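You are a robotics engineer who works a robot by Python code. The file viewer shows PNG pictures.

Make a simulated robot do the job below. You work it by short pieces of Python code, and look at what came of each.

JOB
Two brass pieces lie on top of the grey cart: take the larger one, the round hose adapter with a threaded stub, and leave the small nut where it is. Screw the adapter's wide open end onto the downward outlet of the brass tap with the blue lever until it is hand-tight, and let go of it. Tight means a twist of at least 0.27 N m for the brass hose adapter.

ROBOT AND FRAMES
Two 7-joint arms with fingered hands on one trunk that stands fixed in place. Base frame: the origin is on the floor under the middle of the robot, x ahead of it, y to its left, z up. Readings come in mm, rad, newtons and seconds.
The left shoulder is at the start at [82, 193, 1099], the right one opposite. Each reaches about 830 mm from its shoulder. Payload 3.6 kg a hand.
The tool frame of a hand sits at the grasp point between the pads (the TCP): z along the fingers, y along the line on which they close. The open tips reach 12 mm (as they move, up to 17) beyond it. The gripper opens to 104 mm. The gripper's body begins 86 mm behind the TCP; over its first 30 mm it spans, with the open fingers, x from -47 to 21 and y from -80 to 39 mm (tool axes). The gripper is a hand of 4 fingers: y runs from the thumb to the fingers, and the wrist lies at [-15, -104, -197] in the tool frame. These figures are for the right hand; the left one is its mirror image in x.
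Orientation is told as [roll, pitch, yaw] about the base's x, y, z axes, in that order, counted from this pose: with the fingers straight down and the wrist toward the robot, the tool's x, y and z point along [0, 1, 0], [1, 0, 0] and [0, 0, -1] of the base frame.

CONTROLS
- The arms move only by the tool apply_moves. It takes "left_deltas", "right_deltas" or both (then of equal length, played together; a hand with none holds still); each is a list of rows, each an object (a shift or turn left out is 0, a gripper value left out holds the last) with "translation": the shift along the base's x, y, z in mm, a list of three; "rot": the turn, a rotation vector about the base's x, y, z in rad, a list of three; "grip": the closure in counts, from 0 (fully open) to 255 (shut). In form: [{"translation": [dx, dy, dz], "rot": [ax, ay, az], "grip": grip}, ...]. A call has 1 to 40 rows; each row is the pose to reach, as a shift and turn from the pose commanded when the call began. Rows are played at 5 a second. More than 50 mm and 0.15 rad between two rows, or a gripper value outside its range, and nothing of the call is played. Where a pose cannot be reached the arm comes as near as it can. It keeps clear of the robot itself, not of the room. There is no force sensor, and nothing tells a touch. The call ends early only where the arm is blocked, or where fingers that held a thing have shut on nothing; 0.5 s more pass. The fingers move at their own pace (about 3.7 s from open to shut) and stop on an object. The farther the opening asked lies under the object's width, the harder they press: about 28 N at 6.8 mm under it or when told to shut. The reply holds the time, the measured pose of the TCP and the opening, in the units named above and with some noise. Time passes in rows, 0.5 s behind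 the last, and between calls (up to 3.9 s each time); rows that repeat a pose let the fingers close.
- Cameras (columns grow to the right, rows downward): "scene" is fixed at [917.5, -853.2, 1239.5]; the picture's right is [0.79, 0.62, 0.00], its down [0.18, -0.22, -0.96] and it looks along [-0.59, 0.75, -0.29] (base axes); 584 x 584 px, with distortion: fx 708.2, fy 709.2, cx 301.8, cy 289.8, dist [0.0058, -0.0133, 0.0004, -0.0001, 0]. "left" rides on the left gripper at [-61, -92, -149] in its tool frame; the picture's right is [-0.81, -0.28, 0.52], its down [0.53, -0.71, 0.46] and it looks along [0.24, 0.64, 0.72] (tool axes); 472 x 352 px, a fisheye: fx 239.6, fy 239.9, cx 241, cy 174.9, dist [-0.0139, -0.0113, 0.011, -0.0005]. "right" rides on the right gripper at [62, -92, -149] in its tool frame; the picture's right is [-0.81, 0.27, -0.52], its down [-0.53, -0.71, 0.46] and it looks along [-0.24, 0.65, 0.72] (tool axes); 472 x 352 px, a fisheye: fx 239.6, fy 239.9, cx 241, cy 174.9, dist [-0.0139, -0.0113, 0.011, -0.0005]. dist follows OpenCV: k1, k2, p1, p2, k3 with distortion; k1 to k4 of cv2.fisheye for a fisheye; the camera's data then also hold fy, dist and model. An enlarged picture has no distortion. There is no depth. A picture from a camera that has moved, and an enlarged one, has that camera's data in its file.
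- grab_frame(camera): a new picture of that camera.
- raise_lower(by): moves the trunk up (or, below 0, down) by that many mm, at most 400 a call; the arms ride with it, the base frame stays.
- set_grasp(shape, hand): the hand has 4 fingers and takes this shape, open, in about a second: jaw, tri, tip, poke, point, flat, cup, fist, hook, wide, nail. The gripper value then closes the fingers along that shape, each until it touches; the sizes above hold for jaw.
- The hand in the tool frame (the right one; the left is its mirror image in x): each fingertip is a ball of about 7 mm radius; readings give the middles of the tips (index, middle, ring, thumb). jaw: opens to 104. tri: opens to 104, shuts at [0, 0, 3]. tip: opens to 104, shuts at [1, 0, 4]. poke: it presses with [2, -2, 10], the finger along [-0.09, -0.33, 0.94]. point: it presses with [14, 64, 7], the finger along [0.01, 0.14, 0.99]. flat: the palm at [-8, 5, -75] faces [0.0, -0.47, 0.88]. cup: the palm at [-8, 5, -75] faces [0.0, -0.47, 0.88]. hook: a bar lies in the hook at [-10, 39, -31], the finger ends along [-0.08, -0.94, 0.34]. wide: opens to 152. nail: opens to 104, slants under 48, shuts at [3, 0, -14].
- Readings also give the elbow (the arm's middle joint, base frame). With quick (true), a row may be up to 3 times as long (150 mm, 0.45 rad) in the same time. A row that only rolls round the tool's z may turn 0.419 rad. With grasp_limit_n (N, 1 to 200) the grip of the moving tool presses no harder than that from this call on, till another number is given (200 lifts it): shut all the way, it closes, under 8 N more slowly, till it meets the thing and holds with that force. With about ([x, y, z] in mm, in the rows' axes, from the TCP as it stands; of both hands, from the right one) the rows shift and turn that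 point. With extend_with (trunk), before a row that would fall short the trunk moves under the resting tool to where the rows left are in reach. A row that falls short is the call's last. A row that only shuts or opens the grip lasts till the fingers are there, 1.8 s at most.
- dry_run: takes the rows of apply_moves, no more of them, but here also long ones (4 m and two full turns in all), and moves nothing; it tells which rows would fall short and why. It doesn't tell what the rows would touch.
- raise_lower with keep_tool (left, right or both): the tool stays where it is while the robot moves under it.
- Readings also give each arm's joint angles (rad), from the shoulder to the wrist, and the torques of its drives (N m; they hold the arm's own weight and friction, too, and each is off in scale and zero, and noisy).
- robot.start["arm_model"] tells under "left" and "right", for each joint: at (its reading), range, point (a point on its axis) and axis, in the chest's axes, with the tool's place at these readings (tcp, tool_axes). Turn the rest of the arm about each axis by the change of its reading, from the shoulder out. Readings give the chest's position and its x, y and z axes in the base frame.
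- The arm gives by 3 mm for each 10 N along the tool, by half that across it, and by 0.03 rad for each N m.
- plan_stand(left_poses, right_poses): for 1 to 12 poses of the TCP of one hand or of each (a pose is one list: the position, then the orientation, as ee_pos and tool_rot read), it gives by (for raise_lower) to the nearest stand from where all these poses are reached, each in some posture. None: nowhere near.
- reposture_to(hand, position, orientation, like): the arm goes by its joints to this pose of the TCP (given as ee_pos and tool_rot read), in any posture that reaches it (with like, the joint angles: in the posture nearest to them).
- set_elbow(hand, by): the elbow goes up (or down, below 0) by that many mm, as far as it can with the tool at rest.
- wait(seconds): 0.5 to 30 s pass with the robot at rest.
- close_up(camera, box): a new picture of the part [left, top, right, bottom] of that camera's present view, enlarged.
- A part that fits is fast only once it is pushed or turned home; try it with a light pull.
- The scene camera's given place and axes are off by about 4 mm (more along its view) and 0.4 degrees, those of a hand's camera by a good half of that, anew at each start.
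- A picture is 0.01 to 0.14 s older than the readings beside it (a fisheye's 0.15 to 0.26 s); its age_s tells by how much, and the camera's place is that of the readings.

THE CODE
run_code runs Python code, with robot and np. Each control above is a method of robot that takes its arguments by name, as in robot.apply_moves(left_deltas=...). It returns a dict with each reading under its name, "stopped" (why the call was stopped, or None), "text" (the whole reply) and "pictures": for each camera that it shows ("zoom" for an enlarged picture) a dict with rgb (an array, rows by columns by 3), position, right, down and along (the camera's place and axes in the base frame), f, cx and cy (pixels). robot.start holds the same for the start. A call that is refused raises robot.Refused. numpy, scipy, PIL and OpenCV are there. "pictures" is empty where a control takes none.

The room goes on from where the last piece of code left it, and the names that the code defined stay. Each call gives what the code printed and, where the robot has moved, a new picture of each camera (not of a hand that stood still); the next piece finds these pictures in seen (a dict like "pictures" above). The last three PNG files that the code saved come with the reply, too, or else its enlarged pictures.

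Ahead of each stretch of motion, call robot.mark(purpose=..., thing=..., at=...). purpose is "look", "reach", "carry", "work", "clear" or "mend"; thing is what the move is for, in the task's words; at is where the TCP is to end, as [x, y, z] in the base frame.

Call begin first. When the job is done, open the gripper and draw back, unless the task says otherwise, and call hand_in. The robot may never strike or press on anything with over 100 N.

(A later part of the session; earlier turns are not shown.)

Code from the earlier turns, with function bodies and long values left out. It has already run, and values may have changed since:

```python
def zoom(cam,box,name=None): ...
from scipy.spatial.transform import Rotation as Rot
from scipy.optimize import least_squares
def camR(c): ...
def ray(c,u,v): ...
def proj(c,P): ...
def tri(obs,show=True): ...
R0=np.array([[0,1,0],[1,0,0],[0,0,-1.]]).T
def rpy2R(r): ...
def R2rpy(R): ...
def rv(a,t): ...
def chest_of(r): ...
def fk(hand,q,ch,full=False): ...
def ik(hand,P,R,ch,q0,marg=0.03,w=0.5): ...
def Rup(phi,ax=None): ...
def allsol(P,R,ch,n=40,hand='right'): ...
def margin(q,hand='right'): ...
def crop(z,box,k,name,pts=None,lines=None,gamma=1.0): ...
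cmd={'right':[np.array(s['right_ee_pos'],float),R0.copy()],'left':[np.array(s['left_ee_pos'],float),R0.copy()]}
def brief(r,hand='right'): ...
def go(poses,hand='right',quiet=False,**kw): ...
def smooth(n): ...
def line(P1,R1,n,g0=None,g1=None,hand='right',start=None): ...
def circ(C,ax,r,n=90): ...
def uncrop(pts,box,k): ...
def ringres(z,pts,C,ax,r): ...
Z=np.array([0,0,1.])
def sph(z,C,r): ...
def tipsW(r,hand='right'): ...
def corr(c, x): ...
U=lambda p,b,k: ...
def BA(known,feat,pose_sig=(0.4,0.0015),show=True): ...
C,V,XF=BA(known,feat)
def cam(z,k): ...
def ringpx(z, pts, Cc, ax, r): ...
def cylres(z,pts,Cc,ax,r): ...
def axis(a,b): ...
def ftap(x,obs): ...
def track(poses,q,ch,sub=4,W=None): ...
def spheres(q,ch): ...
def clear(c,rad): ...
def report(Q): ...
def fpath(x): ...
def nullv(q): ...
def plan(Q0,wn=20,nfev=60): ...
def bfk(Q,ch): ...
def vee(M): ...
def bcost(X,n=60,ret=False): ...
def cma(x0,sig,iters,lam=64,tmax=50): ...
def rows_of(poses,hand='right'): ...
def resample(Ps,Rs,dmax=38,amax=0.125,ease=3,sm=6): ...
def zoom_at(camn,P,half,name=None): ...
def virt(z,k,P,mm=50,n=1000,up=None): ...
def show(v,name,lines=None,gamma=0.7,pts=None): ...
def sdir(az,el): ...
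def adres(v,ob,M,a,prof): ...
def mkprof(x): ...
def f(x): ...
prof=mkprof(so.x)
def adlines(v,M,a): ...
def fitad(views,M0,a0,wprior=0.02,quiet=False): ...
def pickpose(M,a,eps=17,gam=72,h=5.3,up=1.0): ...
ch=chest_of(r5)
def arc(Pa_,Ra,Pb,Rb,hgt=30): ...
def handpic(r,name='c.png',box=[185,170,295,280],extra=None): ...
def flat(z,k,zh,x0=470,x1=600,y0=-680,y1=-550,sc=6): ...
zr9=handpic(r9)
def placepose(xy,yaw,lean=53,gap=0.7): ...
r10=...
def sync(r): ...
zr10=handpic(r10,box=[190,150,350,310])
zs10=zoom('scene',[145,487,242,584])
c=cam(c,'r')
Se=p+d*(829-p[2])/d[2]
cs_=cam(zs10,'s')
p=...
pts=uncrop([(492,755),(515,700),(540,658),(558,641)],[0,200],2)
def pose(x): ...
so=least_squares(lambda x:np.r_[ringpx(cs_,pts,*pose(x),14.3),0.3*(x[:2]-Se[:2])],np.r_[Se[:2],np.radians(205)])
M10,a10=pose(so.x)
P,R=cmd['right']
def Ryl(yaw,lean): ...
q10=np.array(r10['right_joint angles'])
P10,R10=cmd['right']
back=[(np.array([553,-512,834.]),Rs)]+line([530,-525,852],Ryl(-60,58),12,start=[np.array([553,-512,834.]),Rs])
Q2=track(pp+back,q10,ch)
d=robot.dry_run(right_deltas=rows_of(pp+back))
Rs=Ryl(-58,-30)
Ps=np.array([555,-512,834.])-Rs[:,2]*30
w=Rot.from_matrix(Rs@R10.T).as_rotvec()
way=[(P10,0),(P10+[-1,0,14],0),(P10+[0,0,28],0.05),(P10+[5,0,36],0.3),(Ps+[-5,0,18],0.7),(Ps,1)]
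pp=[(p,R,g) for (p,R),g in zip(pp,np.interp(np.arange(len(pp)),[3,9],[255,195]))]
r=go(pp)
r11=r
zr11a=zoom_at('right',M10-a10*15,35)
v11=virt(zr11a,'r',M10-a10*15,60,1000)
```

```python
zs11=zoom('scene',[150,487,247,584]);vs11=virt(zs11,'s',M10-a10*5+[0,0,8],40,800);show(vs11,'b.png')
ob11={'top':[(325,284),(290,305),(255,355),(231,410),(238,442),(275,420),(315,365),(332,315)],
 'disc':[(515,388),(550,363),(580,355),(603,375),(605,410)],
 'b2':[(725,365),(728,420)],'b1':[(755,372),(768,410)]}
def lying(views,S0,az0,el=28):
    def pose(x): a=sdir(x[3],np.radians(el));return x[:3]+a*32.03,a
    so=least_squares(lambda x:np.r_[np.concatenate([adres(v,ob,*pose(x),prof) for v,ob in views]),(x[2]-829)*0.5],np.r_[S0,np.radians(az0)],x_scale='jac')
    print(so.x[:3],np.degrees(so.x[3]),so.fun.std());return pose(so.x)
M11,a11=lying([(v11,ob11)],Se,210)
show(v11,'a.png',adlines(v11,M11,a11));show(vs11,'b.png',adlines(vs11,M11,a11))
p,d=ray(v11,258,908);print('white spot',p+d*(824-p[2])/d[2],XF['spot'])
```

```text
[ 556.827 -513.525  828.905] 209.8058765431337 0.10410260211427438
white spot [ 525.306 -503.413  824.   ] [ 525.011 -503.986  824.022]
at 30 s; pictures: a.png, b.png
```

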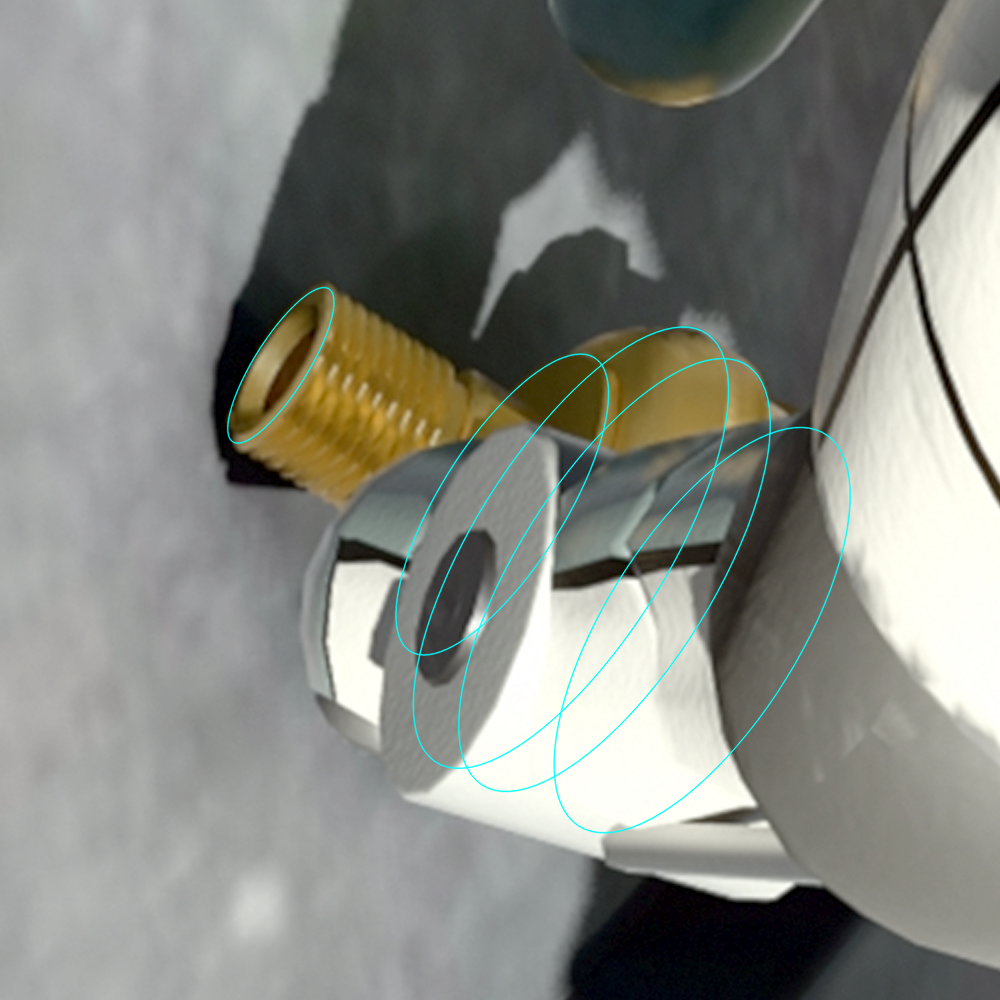

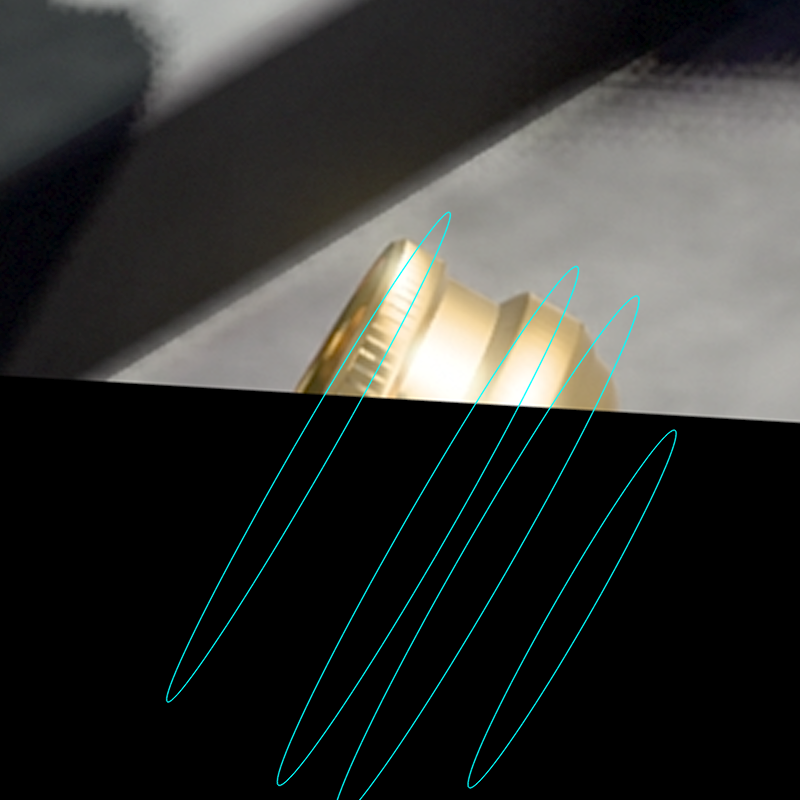

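```python
a11=sdir(np.radians(210),np.radians(28));S11=np.array([556.2,-514.0,828.9]);M11=S11+a11*32.03
G=S11+a11*6.5;Rs=Ryl(-60,-35);PC=np.array([0,0.6,3.5]);Ps2=G-Rs@PC+[0,0,-1.2];print(G,Ps2)
r=go(line(Ps2,Rs,7,195,200));r12=r
zr12=handpic(r12,extra=lambda c:adlines(c,M11,a11))
def rel(r,M,a,idx=[0,3]):
    R=cmd['right'][1]
    for t in tipsW(r)[idx]:
        d=t-M;h=-d@a;print(t,'h',h.round(1),'radial',(R.T@(d+h*a)).round(1))
rel(r12,M11,a11)
```

```text
[ 551.23  -516.87   831.952] [ 552.668 -515.346  833.619]
t 31.6 stop None pos [554.6, -514.2, 836.3] rot [-0.608, -0.003, -1.049] open 22.0
  q [1.613, 0.759, -0.86, 1.07, 0.227, -1.838, 0.831] tau [10.69, 6.37, 4.51, 2.62, -0.33, -0.31, 0.07] elb [301.0, -391.9, 992.7] chest [65.0, -0.1, 1109.3]
  tips [[0.4, 17.7, 4.1], [-8.7, -4.7, -47.2], [-25.1, -6.8, -55.7], [-0.8, -19.1, 3.2]]
  err(tool) [ 0.302 -0.027 -3.485] [-0.001  0.003  0.003]
[ 561.682 -530.558  832.759] h 27.1 radial [-0.2 17.1 -1.7]
[ 542.929 -498.886  834.073] h 26.1 radial [ -0.3 -19.7  -2.7]
at 32 s; pictures: scene, right, c.png
```

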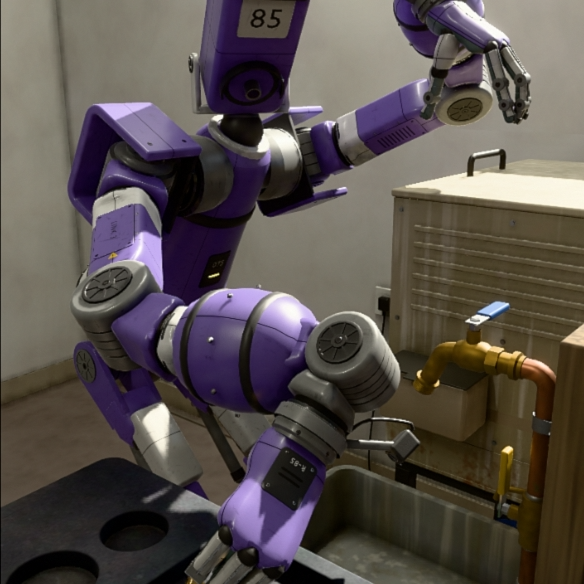

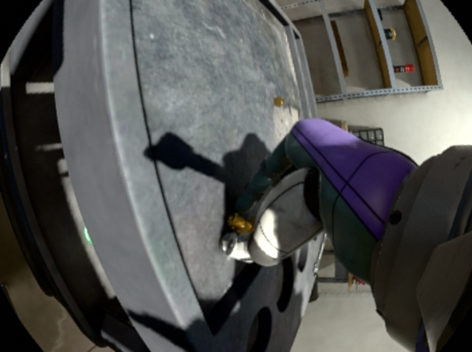

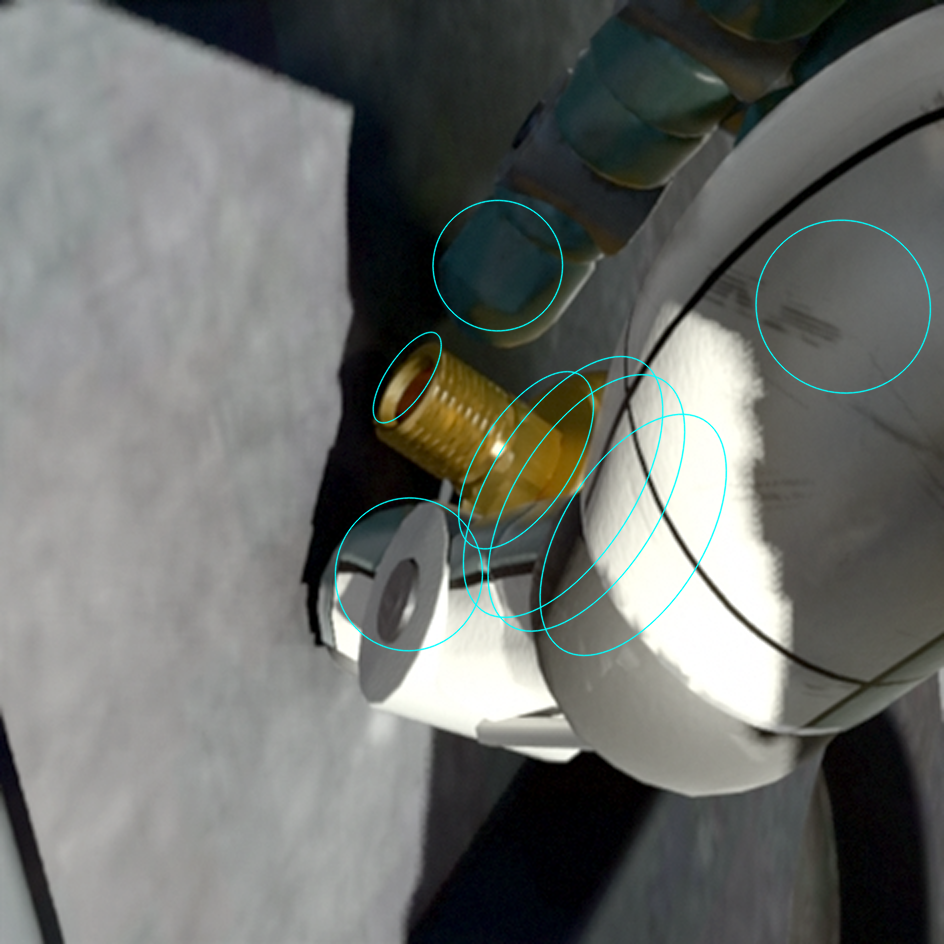

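```python
Ps3=np.array([552.2,-515.6,835.9])
r=go([(Ps3,Rs,200),(Ps3,Rs,255)]+[(Ps3,Rs,255)]*4,grasp_limit_n=5);r13=r
zr13=handpic(r13,extra=lambda c:adlines(c,M11,a11));rel(r13,M11,a11)
zr13a=zoom('right',[205,185,275,255]);crop(zr13a,[0,0,472,472],2,'a.png',gamma=0.55);
```

```text
t 33.7 stop None pos [552.9, -514.7, 837.2] rot [-0.608, -0.003, -1.051] open 0.0
  q [1.614, 0.763, -0.857, 1.075, 0.23, -1.843, 0.827] tau [12.11, 5.73, 5.03, 3.01, -0.8, -0.21, 0.06] elb [300.2, -391.3, 993.4] chest [65.1, -0.3, 1109.3]
  tips [[0.7, 6.8, 5.2], [-9.0, -3.6, -55.4], [-24.8, -4.9, -63.0], [-0.1, -11.6, 2.9]]
  err(tool) [ 0.12  -0.429 -1.671] [-0.     0.003  0.005]
[ 554.205 -521.804  832.552] h 25.3 radial [-0.1  5.8 -0.6]
[ 545.633 -505.502  834.842] h 24.9 radial [ -0.4 -12.6  -2.9]
at 34 s; pictures: scene, right, c.png, a.png
```

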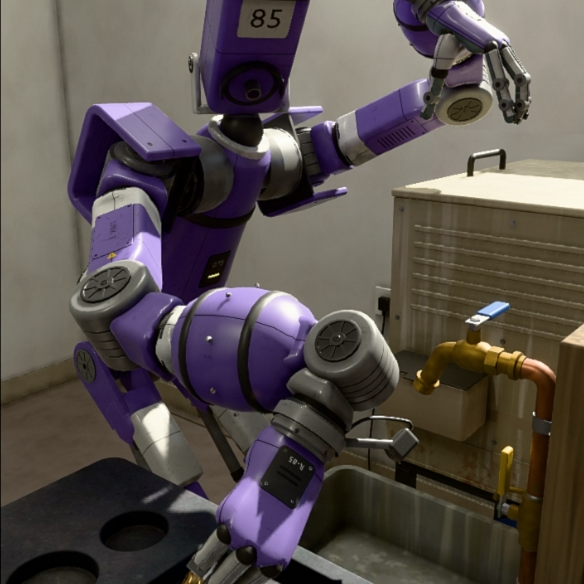

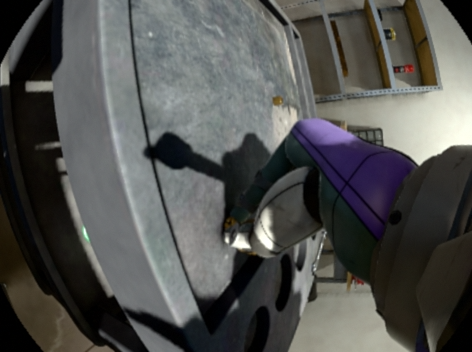

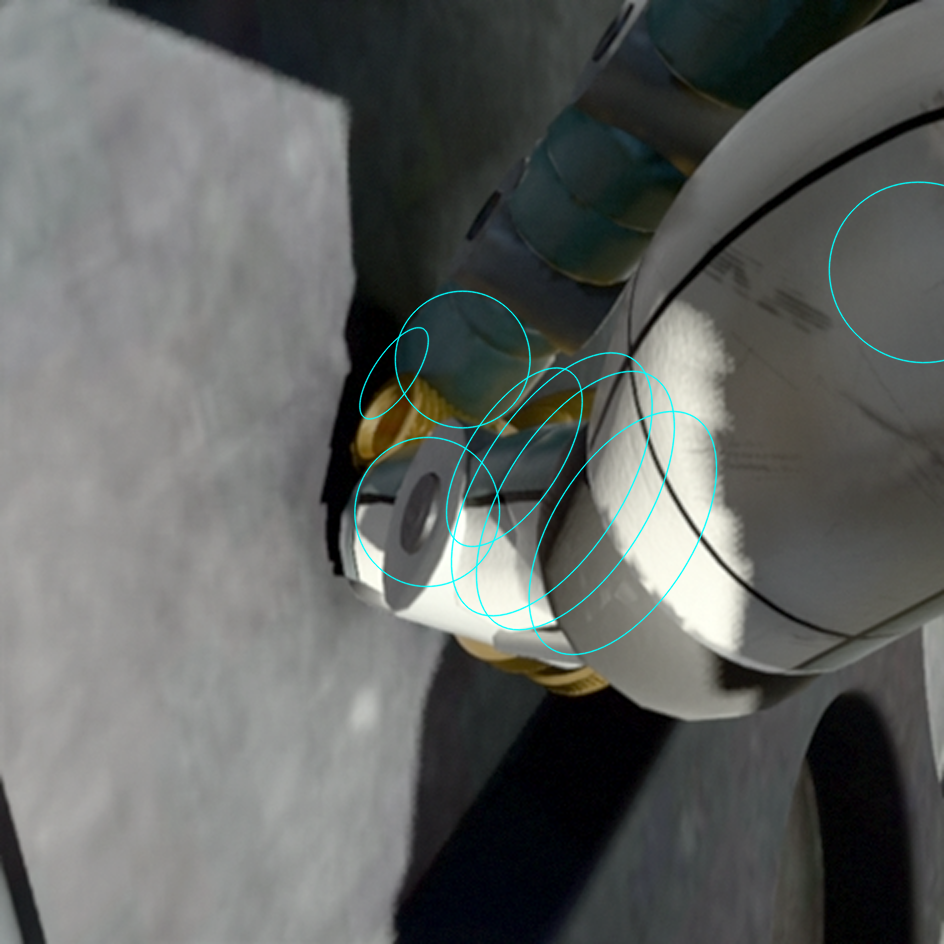

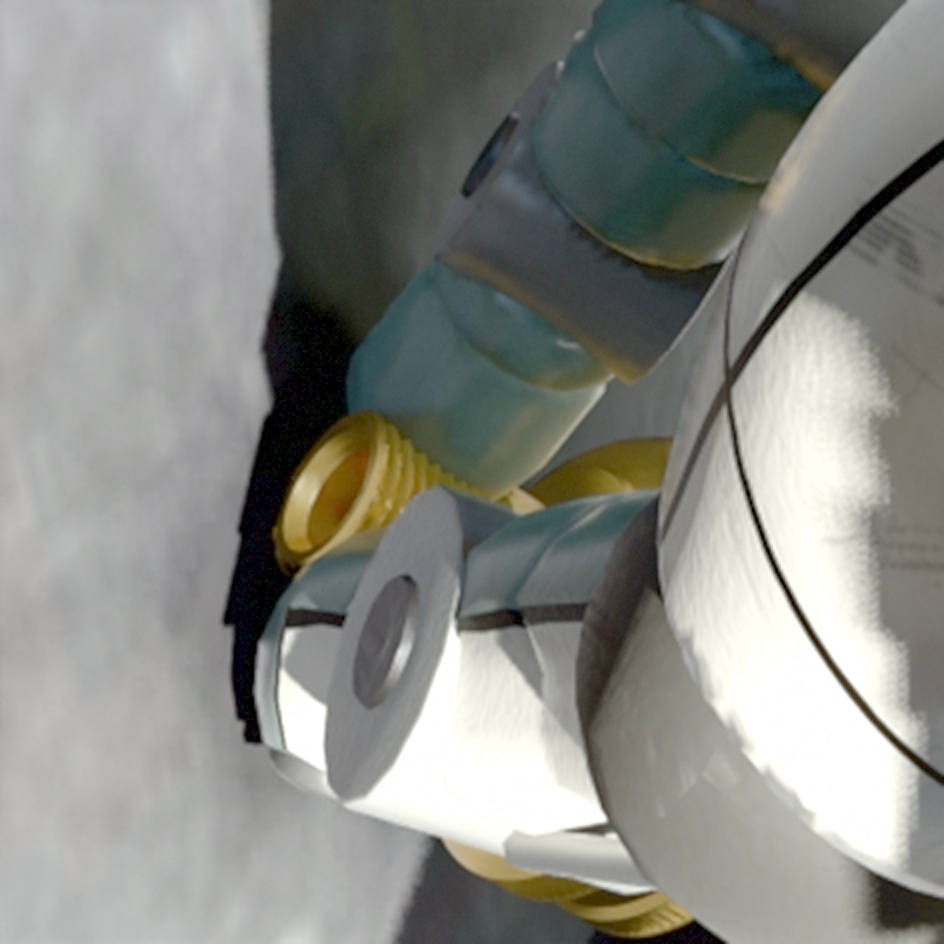

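```python
PCs=np.array([0,-3.3,5.2]);G13=np.array(r13['right_ee_pos'])+Rs@PCs;print(G13)
hull=np.array([(0,14.3),(7.3,15.2),(10.7,15.3)]);ah=sdir(np.radians(210),0)
def Hs(el): return (-(25-hull[:,0])*np.sin(el)+hull[:,1]*np.cos(el)).max()
def arcpose(el):
    es=np.radians(np.linspace(28,el,60));hs=np.array([Hs(e) for e in es]);dx=-np.trapezoid(hs,es) if hasattr(np,'trapezoid') else -np.trapz(hs,es)
    R=Ryl(-60,-35+28-el);return G13+ah*dx+Z*(hs[-1]-hs[0])-R@PCs,R
print(Hs(np.radians(28)),arcpose(-58)[0])
els=28-86*smooth(20)
full=[arcpose(e) for e in els];print(els.round())
report(track(full,np.array(r13['right_joint angles']),ch)[::3]);print(robot.dry_run(right_deltas=rows_of(full))['text'])
robot.mark(purpose='mend',thing='brass hose adapter',at=[float(x) for x in full[-1][0]])
r=go([arcpose(e) for e in 28-45*smooth(10)]);r14=r
P,R=cmd['right'];a14=sdir(np.radians(210),np.radians(-17));M14=P+R@PCs+a14*25
zr14=handpic(r14,extra=lambda c:adlines(c,M14,a14))
zs14=zoom('scene',[145,487,242,584]);crop(zs14,[0,200,584,584],2,'a.png',gamma=0.6,lines=adlines(cam(zs14,'s'),M14,a14));
```

```text
[ 548.667 -513.333  832.94 ]
6.795654822903345 [ 521.318 -532.934  858.196]
[ 27.  26.  23.  19.  15.   9.   4.  -2.  -9. -15. -21. -28. -34. -39. -45. -49. -53. -56. -57. -58.]
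[ 1.61  0.77 -0.85  1.09  0.24 -1.84  0.83  0.  ] [ 553. -515.  837.] z [-0.5 -0.3 -0.8] y [ 0.5 -0.9  0. ] elb [ 298. -394.  994.] wr [ 586. -375. 1009.] cart 0 -24
[ 1.54  0.85 -0.76  1.23  0.31 -1.81  0.91  0.  ] [ 551. -516.  841.] z [-0.4 -0.2 -0.9] y [ 0.5 -0.9  0. ] elb [ 276. -414.  991.] wr [ 562. -389. 1024.] cart 0 -21
[ 1.38  1.   -0.59  1.44  0.46 -1.7   1.06  0.  ] [ 547. -518.  846.] z [-0.2 -0.1 -1. ] y [ 0.5 -0.9  0. ] elb [ 231. -446.  989.] wr [ 514. -416. 1042.] cart 0 -16
[ 1.08  1.19 -0.36  1.63  0.67 -1.42  1.27  0.  ] [ 541. -522.  852.] z [ 0.1  0.1 -1. ] y [ 0.5 -0.9 -0. ] elb [ 167. -478. 1001.] wr [ 452. -452. 1045.] cart 0 -10
[ 0.42  1.43  0.05  1.73  0.84 -0.92  1.58  0.01] [ 533. -526.  857.] z [ 0.4  0.2 -0.9] y [ 0.5 -0.9 -0. ] elb [ 104. -502. 1052.] wr [ 392. -487. 1026.] cart 0 -5
[ 0.17  1.16  0.44  1.75  0.83 -0.77  1.45  0.  ] [ 526. -530.  858.] z [ 0.6  0.3 -0.7] y [ 0.5 -0.9 -0. ] elb [  62. -484.  984.] wr [ 349. -512.  995.] cart 0 -3
[ 0.13  1.06  0.51  1.74  0.88 -0.64  1.39  0.  ] [ 522. -533.  858.] z [ 0.7  0.4 -0.6] y [ 0.5 -0.9 -0. ] elb [  45. -472.  962.] wr [ 330. -523.  972.] cart 0 -3
every row is in reach
right fingertips at the last pose, as now bent (base frame): [[529.0, -537.0, 856.0], [478.0, -554.0, 886.0], [463.0, -560.0, 879.0], [518.0, -521.0, 857.0]]
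time: 35.9
left_ee_pos: [494.3, 14.8, 1196.3]
left_tool_rot: [0.0, -0.001, 0.002]
left_opening: 103.7
left_shape: jaw
left_fingertips: [[-6.2, 57.8, 3.6], [11.1, 58.7, 4.2], [27.7, 60.2, -0.2], [0.1, -58.9, 2.1]]
left_joint angles: [2.525, 0.305, -1.045, 1.609, 1.314, -2.011, 1.18]
left_joint torques: [14.29, 0.36, 4.81, -1.79, -0.63, 0.14, 0.02]
left_elbow: [358.4, 258.8, 1224.6]
right_ee_pos: [541.8, -521.8, 852.1]
right_tool_rot: [0.15, -0.003, -1.046]
right_opening: 0.0
right_shape: tip
right_fingertips: [[2.1, 2.6, 4.5], [-9.0, -2.8, -54.9], [-24.8, -4.3, -63.4], [-0.8, -8.1, 3.3]]
right_joint angles: [1.098, 1.22, -0.415, 1.627, 0.702, -1.386, 1.3]
right_joint torques: [8.21, 14.19, 7.43, 1.81, -0.63, 0.32, 0.0]
right_elbow: [164.9, -481.9, 1008.8]
right joints allow a turn about the tool's z of: [1.745, -2.094]
trunk travel left (down, up): [-330.0, 206.0]
chest position: [65.1, -0.4, 1109.3]
chest axes: [[0.8414, 0.0, -0.5404], [0.0, 1.0, 0.0], [0.5404, 0.0, 0.8414]]
stopped in row 10 (right hand): the held thing left the tool; the commanded pose is now the measured one
t 35.9 stop stopped in row 10 (right hand): the held thing left the tool; the commanded pose is now the measured one pos [541.8, -521.8, 852.1] rot [0.15, -0.003, -1.046] open 0.0
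  q [1.098, 1.22, -0.415, 1.627, 0.702, -1.386, 1.3] tau [8.21, 14.19, 7.43, 1.81, -0.63, 0.32, 0.0] elb [164.9, -481.9, 1008.8] chest [65.1, -0.4, 1109.3]
  tips [[2.1, 2.6, 4.5], [-9.0, -2.8, -54.9], [-24.8, -4.3, -63.4], [-0.8, -8.1, 3.3]]
  err(tool) [-19.209   0.169  -6.326] [-0.003  0.761 -0.   ]
at 36 s; pictures: scene, right, c.png, a.png
```

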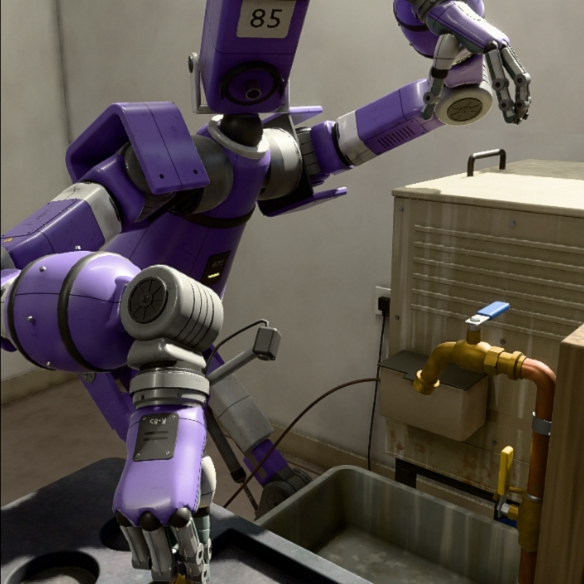

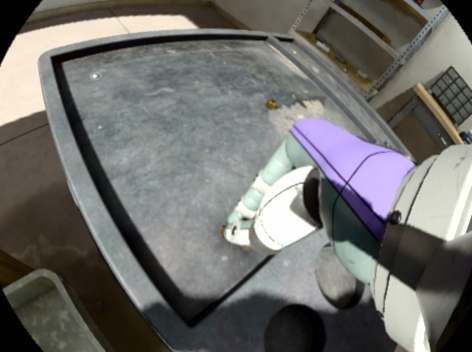

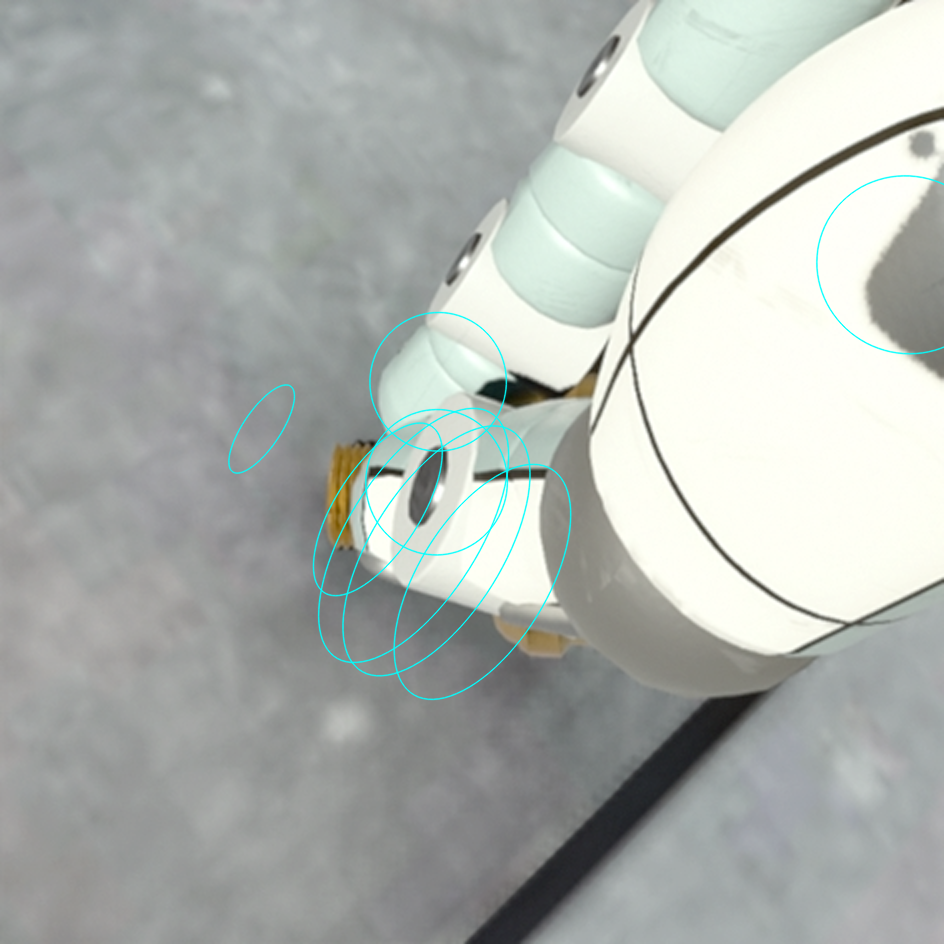

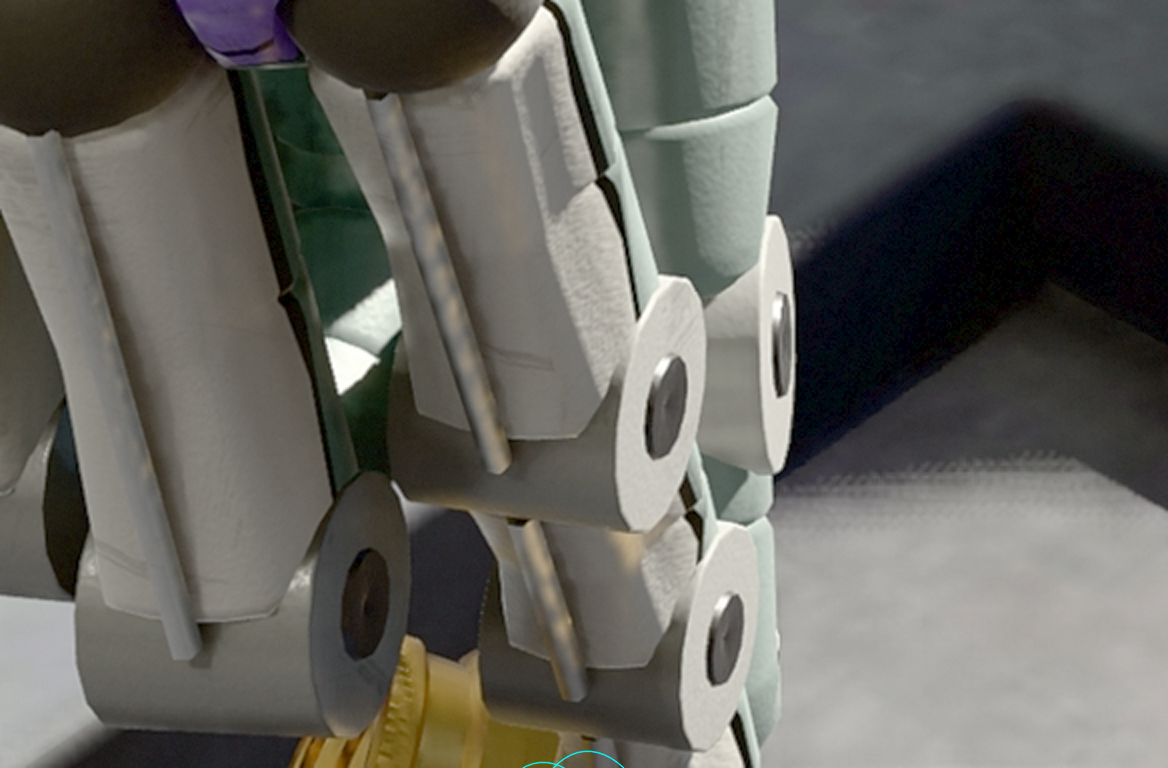

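```python
sync(r14)
zr14b=handpic(r14)
zs14b=zoom('scene',[145,487,242,584]);crop(zs14b,[0,200,584,584],2,'a.png',gamma=0.6);
crop(zs14,[0,200,584,584],2,'b.png',gamma=0.6);
```

```text
at 36 s; pictures: c.png, a.png, b.png
```

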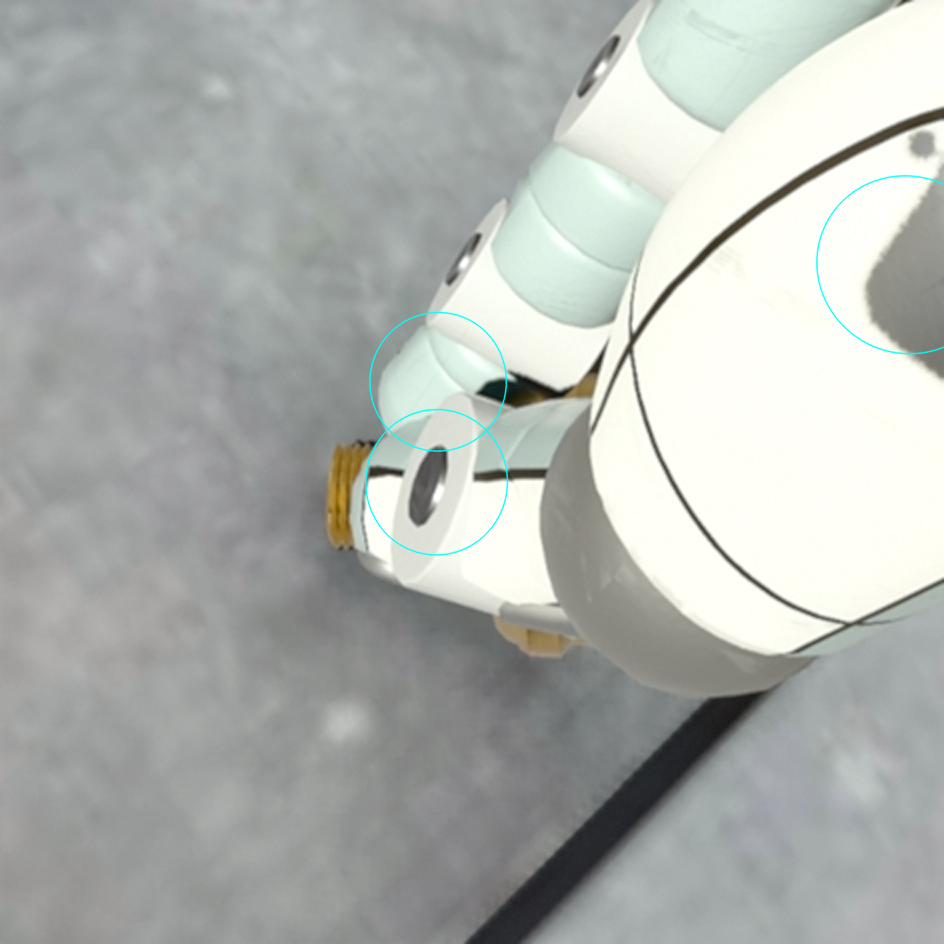

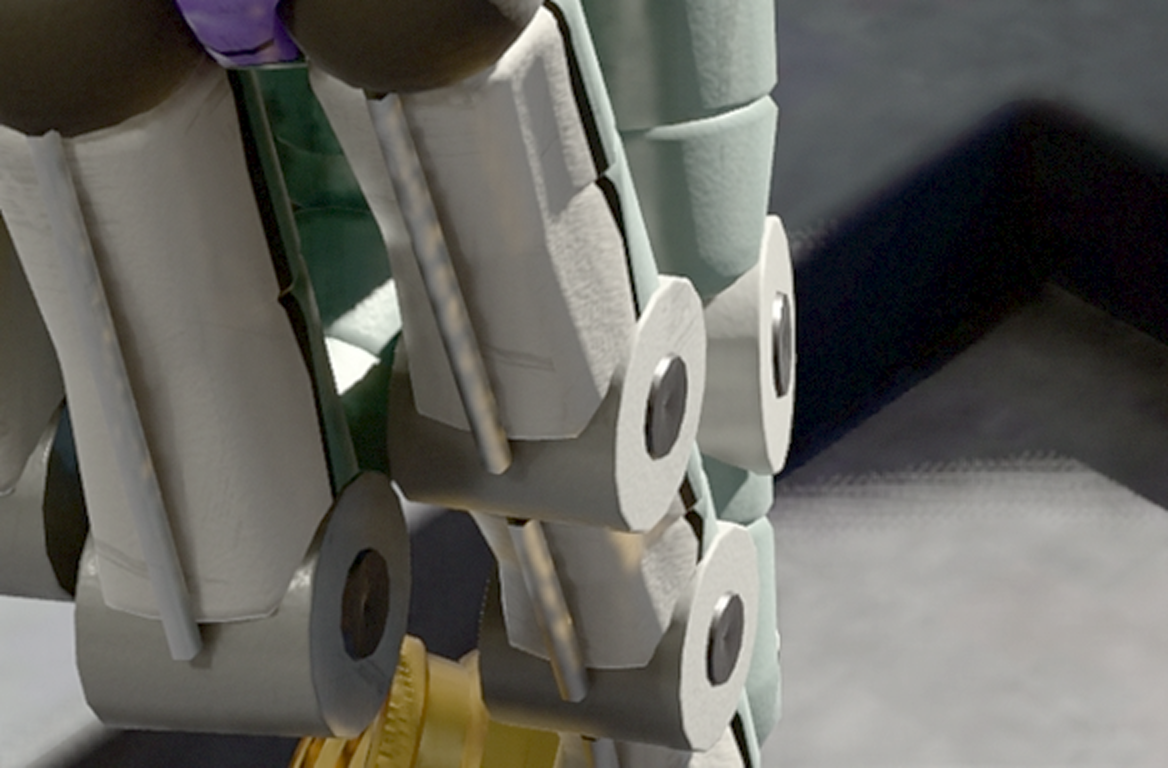

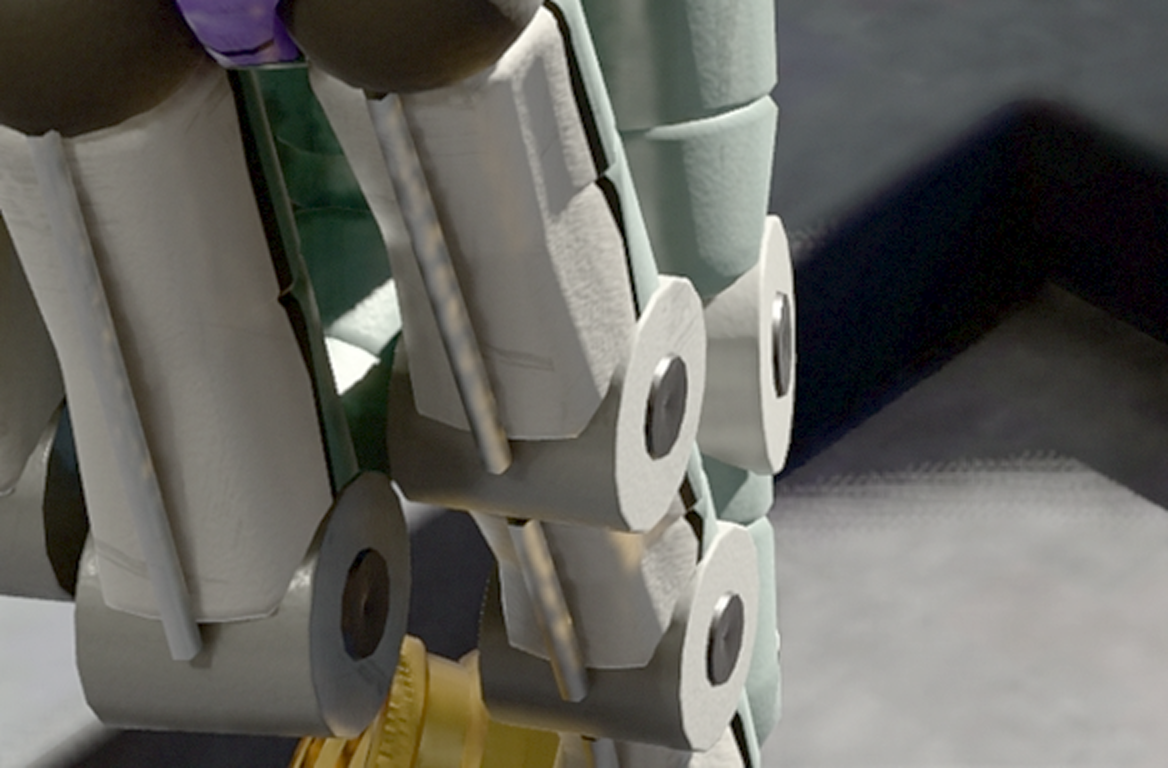

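```python
cr=cam(zr14b,'r');cs_=cam(zs14b,'s')
obr={'top':uncrop([(337,445),(329,475),(327,510),(334,546)],[0,0],2),'b2':uncrop([(532,655)],[0,0],2),'b1':uncrop([(560,655)],[0,0],2)}
obs_={'mouth':uncrop([(405,637),(289,765),(300,740),(372,745),(390,700)],[0,200],2),'b1':uncrop([(475,650)],[0,200],2)}
M14,a14=lying([(cr,obr),(cs_,obs_)],np.array([545,-510,829.]),235)
print(M14,a14);M14b,a14b=lying([(cr,obr)],np.array([545,-510,829.]),235)
crop(zs14b,[0,300,584,584],2,'a.png',gamma=0.6,lines=adlines(cs_,M14,a14));crop(zr14b,[0,0,472,472],2,'b.png',gamma=0.7,lines=adlines(cr,M14,a14))
rel(r14,M14,a14)
# the earlier pinch on the stub
c13=cam(zr13a,'r');ob13={'top':uncrop([(372,411),(335,425),(295,470),(275,525),(285,572),(345,525),(378,470),(385,430)],[0,0],2),'b1':uncrop([(560,902),(530,898)],[0,0],2),'mouth':uncrop([(640,937),(690,922)],[0,0],2)}
M13,a13=lying([(c13,ob13)],S11,205);rel(r13,M13,a13);crop(zr13a,[0,0,472,472],2,'c.png',gamma=0.55,lines=adlines(c13,M13,a13)+[sph(c13,t,7) for t in tipsW(r13)[[0,3]]]);
```

```text
[ 543.845 -516.045  828.599] 221.07902086259637 0.22859497710595467
[ 522.527 -534.628  843.636] [-0.666 -0.58   0.469]
[ 543.773 -515.606  829.121] 222.20906990370335 0.07584188718213726
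[ 545.488 -522.684  847.972] h 20.2 radial [ 10.3   4.6 -12.4]
[ 537.489 -514.948  848.693] h 19.0 radial [  8.4  -6.3 -12.9]
[ 552.787 -510.264  829.098] 212.93915260396682 0.11119168730013632
[ 554.205 -521.804  832.552] h 25.9 radial [ 0.9 10.4 -0.4]
[ 545.633 -505.502  834.842] h 26.3 radial [ 1.7 -7.9 -2.9]
at 36 s; pictures: a.png, b.png, c.png
```

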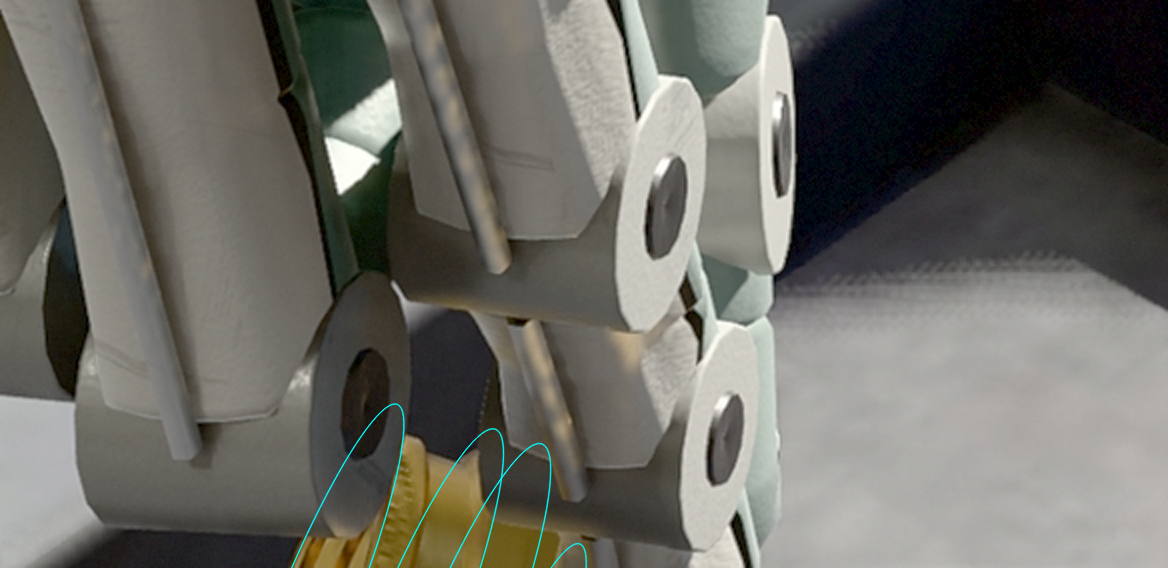

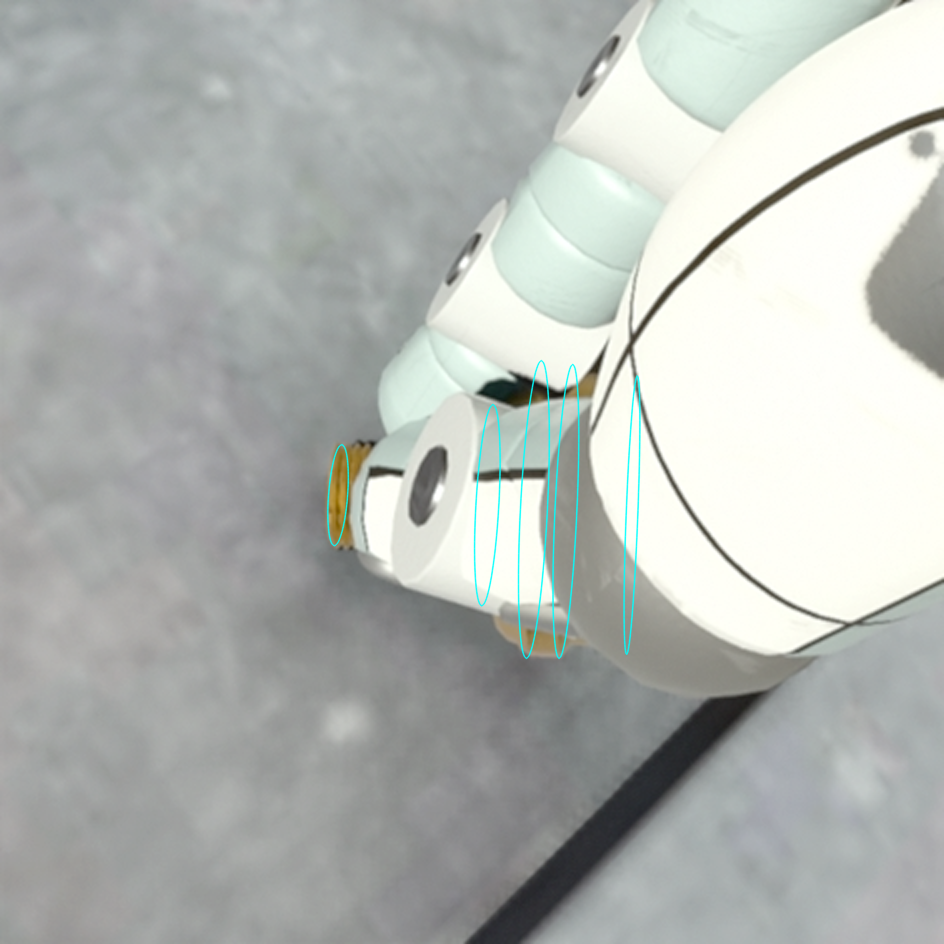

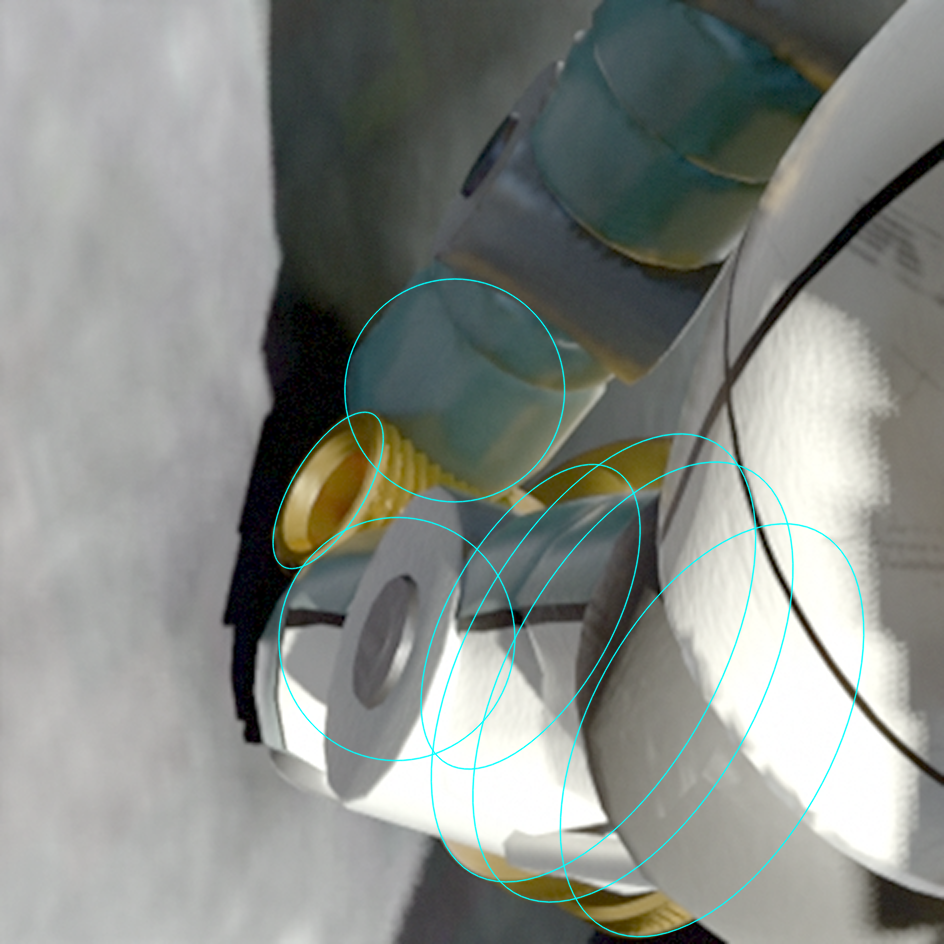

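```python
a14=sdir(np.radians(221.5),np.radians(28));M14=np.array([543.8,-515.8,829])+a14*32.03
C8=M14-a14*7.8;Rp=Ryl(-48.5,-40);PCb=np.array([0,0,2.0]);Pp=C8-Rp@PCb;print(C8,Pp)
P14,R14=cmd['right'];w=Rot.from_matrix(Rp@R14.T).as_rotvec()
way=[(P14,0),(P14+[4,4,3],0.15),(Pp-Rp[:,2]*24+Rp[:,0]*5,0.6),(Pp-Rp[:,2]*14,0.95),(Pp,1)]
pp=resample([a for a,b in way],[Rot.from_rotvec(w*b).as_matrix()@R14 for a,b in way],dmax=5,amax=0.13,ease=3)
pp=[(p,R,g) for (p,R),g in zip(pp,np.interp(np.arange(len(pp)),[0,6],[250,158]))]
for p,R,g in pp: print((R.T@(C8-p)).round(1),round(g))
Q2=track(pp,np.array(r14['right_joint angles']),ch);report(Q2[[-1]])
robot.mark(purpose='mend',thing='brass hose adapter',at=[float(x) for x in Pp])
r=go(pp);r15=r;zr15=handpic(r15,extra=lambda c:adlines(c,M14,a14));rel(r15,M14,a14)
```

```text
[ 527.777 -529.976  840.375] [ 528.74  -529.124  841.907]
[-18.6   0.2  10. ] 250
[-20.1   0.4  11.9] 235
[-20.8   0.7  14.9] 219
[-19.    0.8  18.1] 204
[-16.2   1.   20.6] 189
[-12.6   1.   22. ] 173
[-7.7  0.6 20.8] 158
[-3.1  0.2 17.7] 158
[-0.7  0.  13.4] 158
[-0.2  0.   8.9] 158
[-0.1  0.   5.4] 158
[-0.   0.   3.1] 158
[ 0. -0.  2.] 158
[ 1.52  0.92 -0.89  1.34  0.27 -1.82  0.73  0.  ] [ 529. -529.  842.] z [-0.5 -0.4 -0.8] y [ 0.7 -0.7  0. ] elb [ 261. -427.  994.] wr [ 546. -375. 1003.] cart 0 -20
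t 38.8 stop None pos [528.6, -528.8, 841.1] rot [-0.703, -0.002, -0.85] open 37.1
  q [1.515, 0.911, -0.871, 1.33, 0.257, -1.82, 0.719] tau [11.48, 7.72, 6.06, 2.21, -1.08, -0.43, -0.02] elb [262.8, -424.9, 990.1] chest [65.2, -0.4, 1109.3]
  tips [[0.3, 27.5, 3.8], [-8.2, -3.2, -46.9], [-24.8, -6.3, -55.0], [-0.9, -26.7, 2.6]]
  err(tool) [ 0.603 -0.335  0.548] [ 0.001 -0.005  0.004]
[ 545.08  -550.935  838.062] h 8.1 radial [ 0.5 27.2  2.4]
[ 509.202 -510.305  839.645] h 7.4 radial [  0.2 -27.    1. ]
at 39 s; pictures: scene, right, c.png
```

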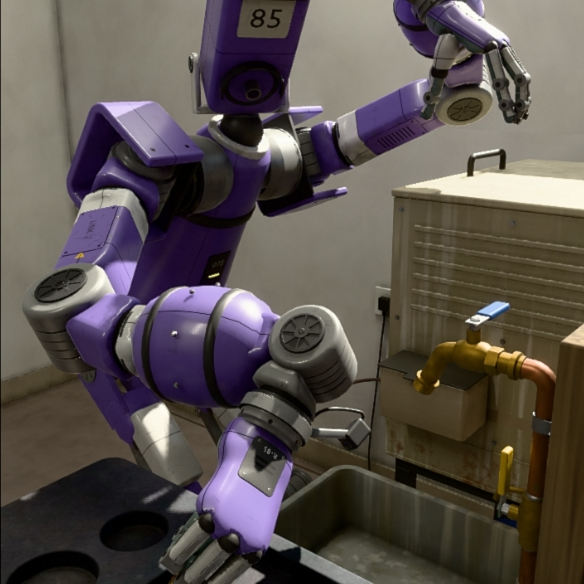

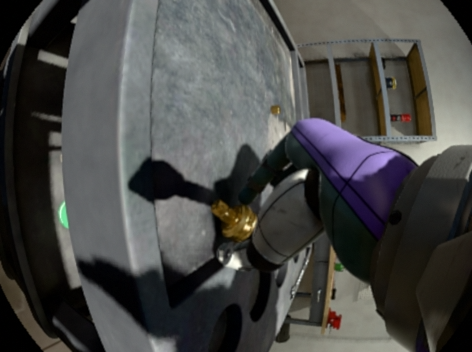

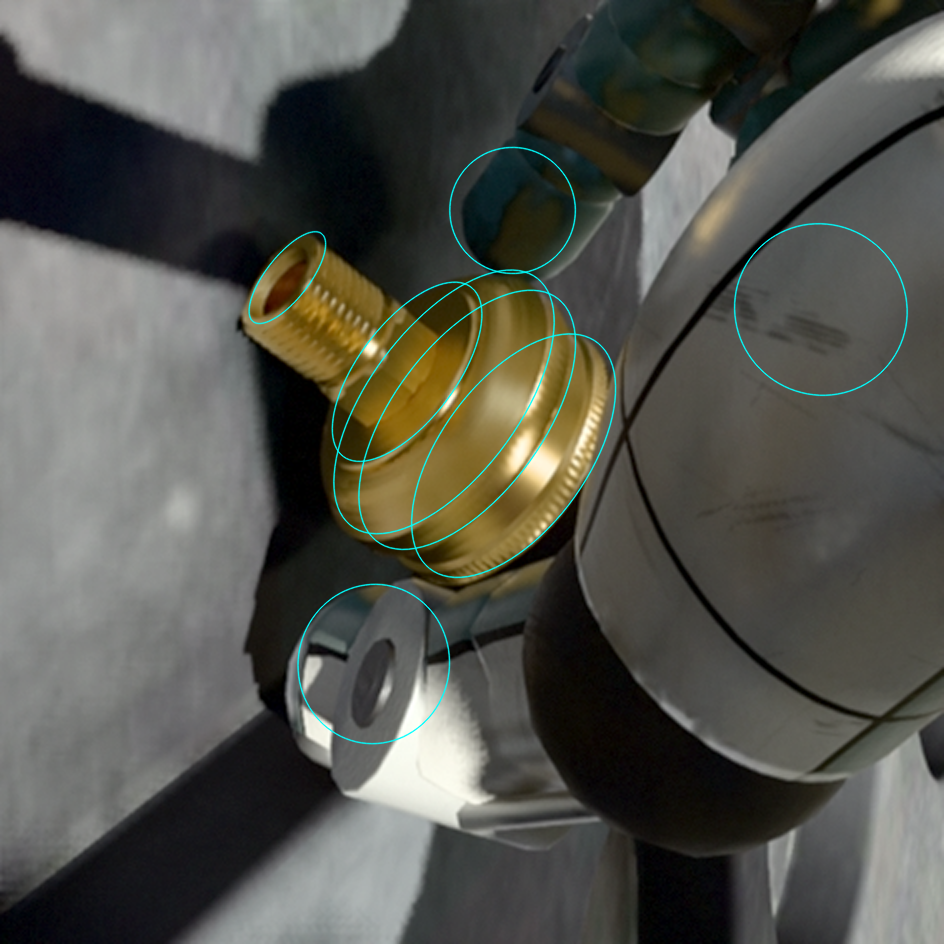

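```python
r=go([(Pp,Rp,255),(Pp,Rp,255)],grasp_limit_n=2);r16=r;zr16=handpic(r16,extra=lambda c:adlines(c,M14,a14));rel(r16,M14,a14)
zr16a=zoom('right',[200,185,270,255]);v16=virt(zr16a,'r',M14-a14*13,55,1000);show(v16,'a.png',gamma=0.6)
```

```text
t 39.8 stop None pos [528.4, -528.8, 841.0] rot [-0.703, -0.002, -0.85] open 27.2
  q [1.515, 0.911, -0.871, 1.332, 0.257, -1.822, 0.719] tau [11.0, 8.15, 6.4, 2.7, -1.0, -0.11, 0.08] elb [262.8, -424.9, 990.1] chest [65.1, -0.4, 1109.3]
  tips [[0.1, 19.4, 4.2], [-7.6, -3.6, -50.1], [-25.1, -7.1, -58.2], [0.1, -22.7, 2.4]]
  err(tool) [ 0.553 -0.468  0.721] [ 0.001 -0.005  0.004]
[ 539.225 -545.121  837.77 ] h 7.7 radial [ 0.6 18.9  2.9]
[ 512.313 -512.723  839.059] h 8.3 radial [  0.3 -23.2   1.2]
at 40 s; pictures: scene, right, c.png, a.png
```

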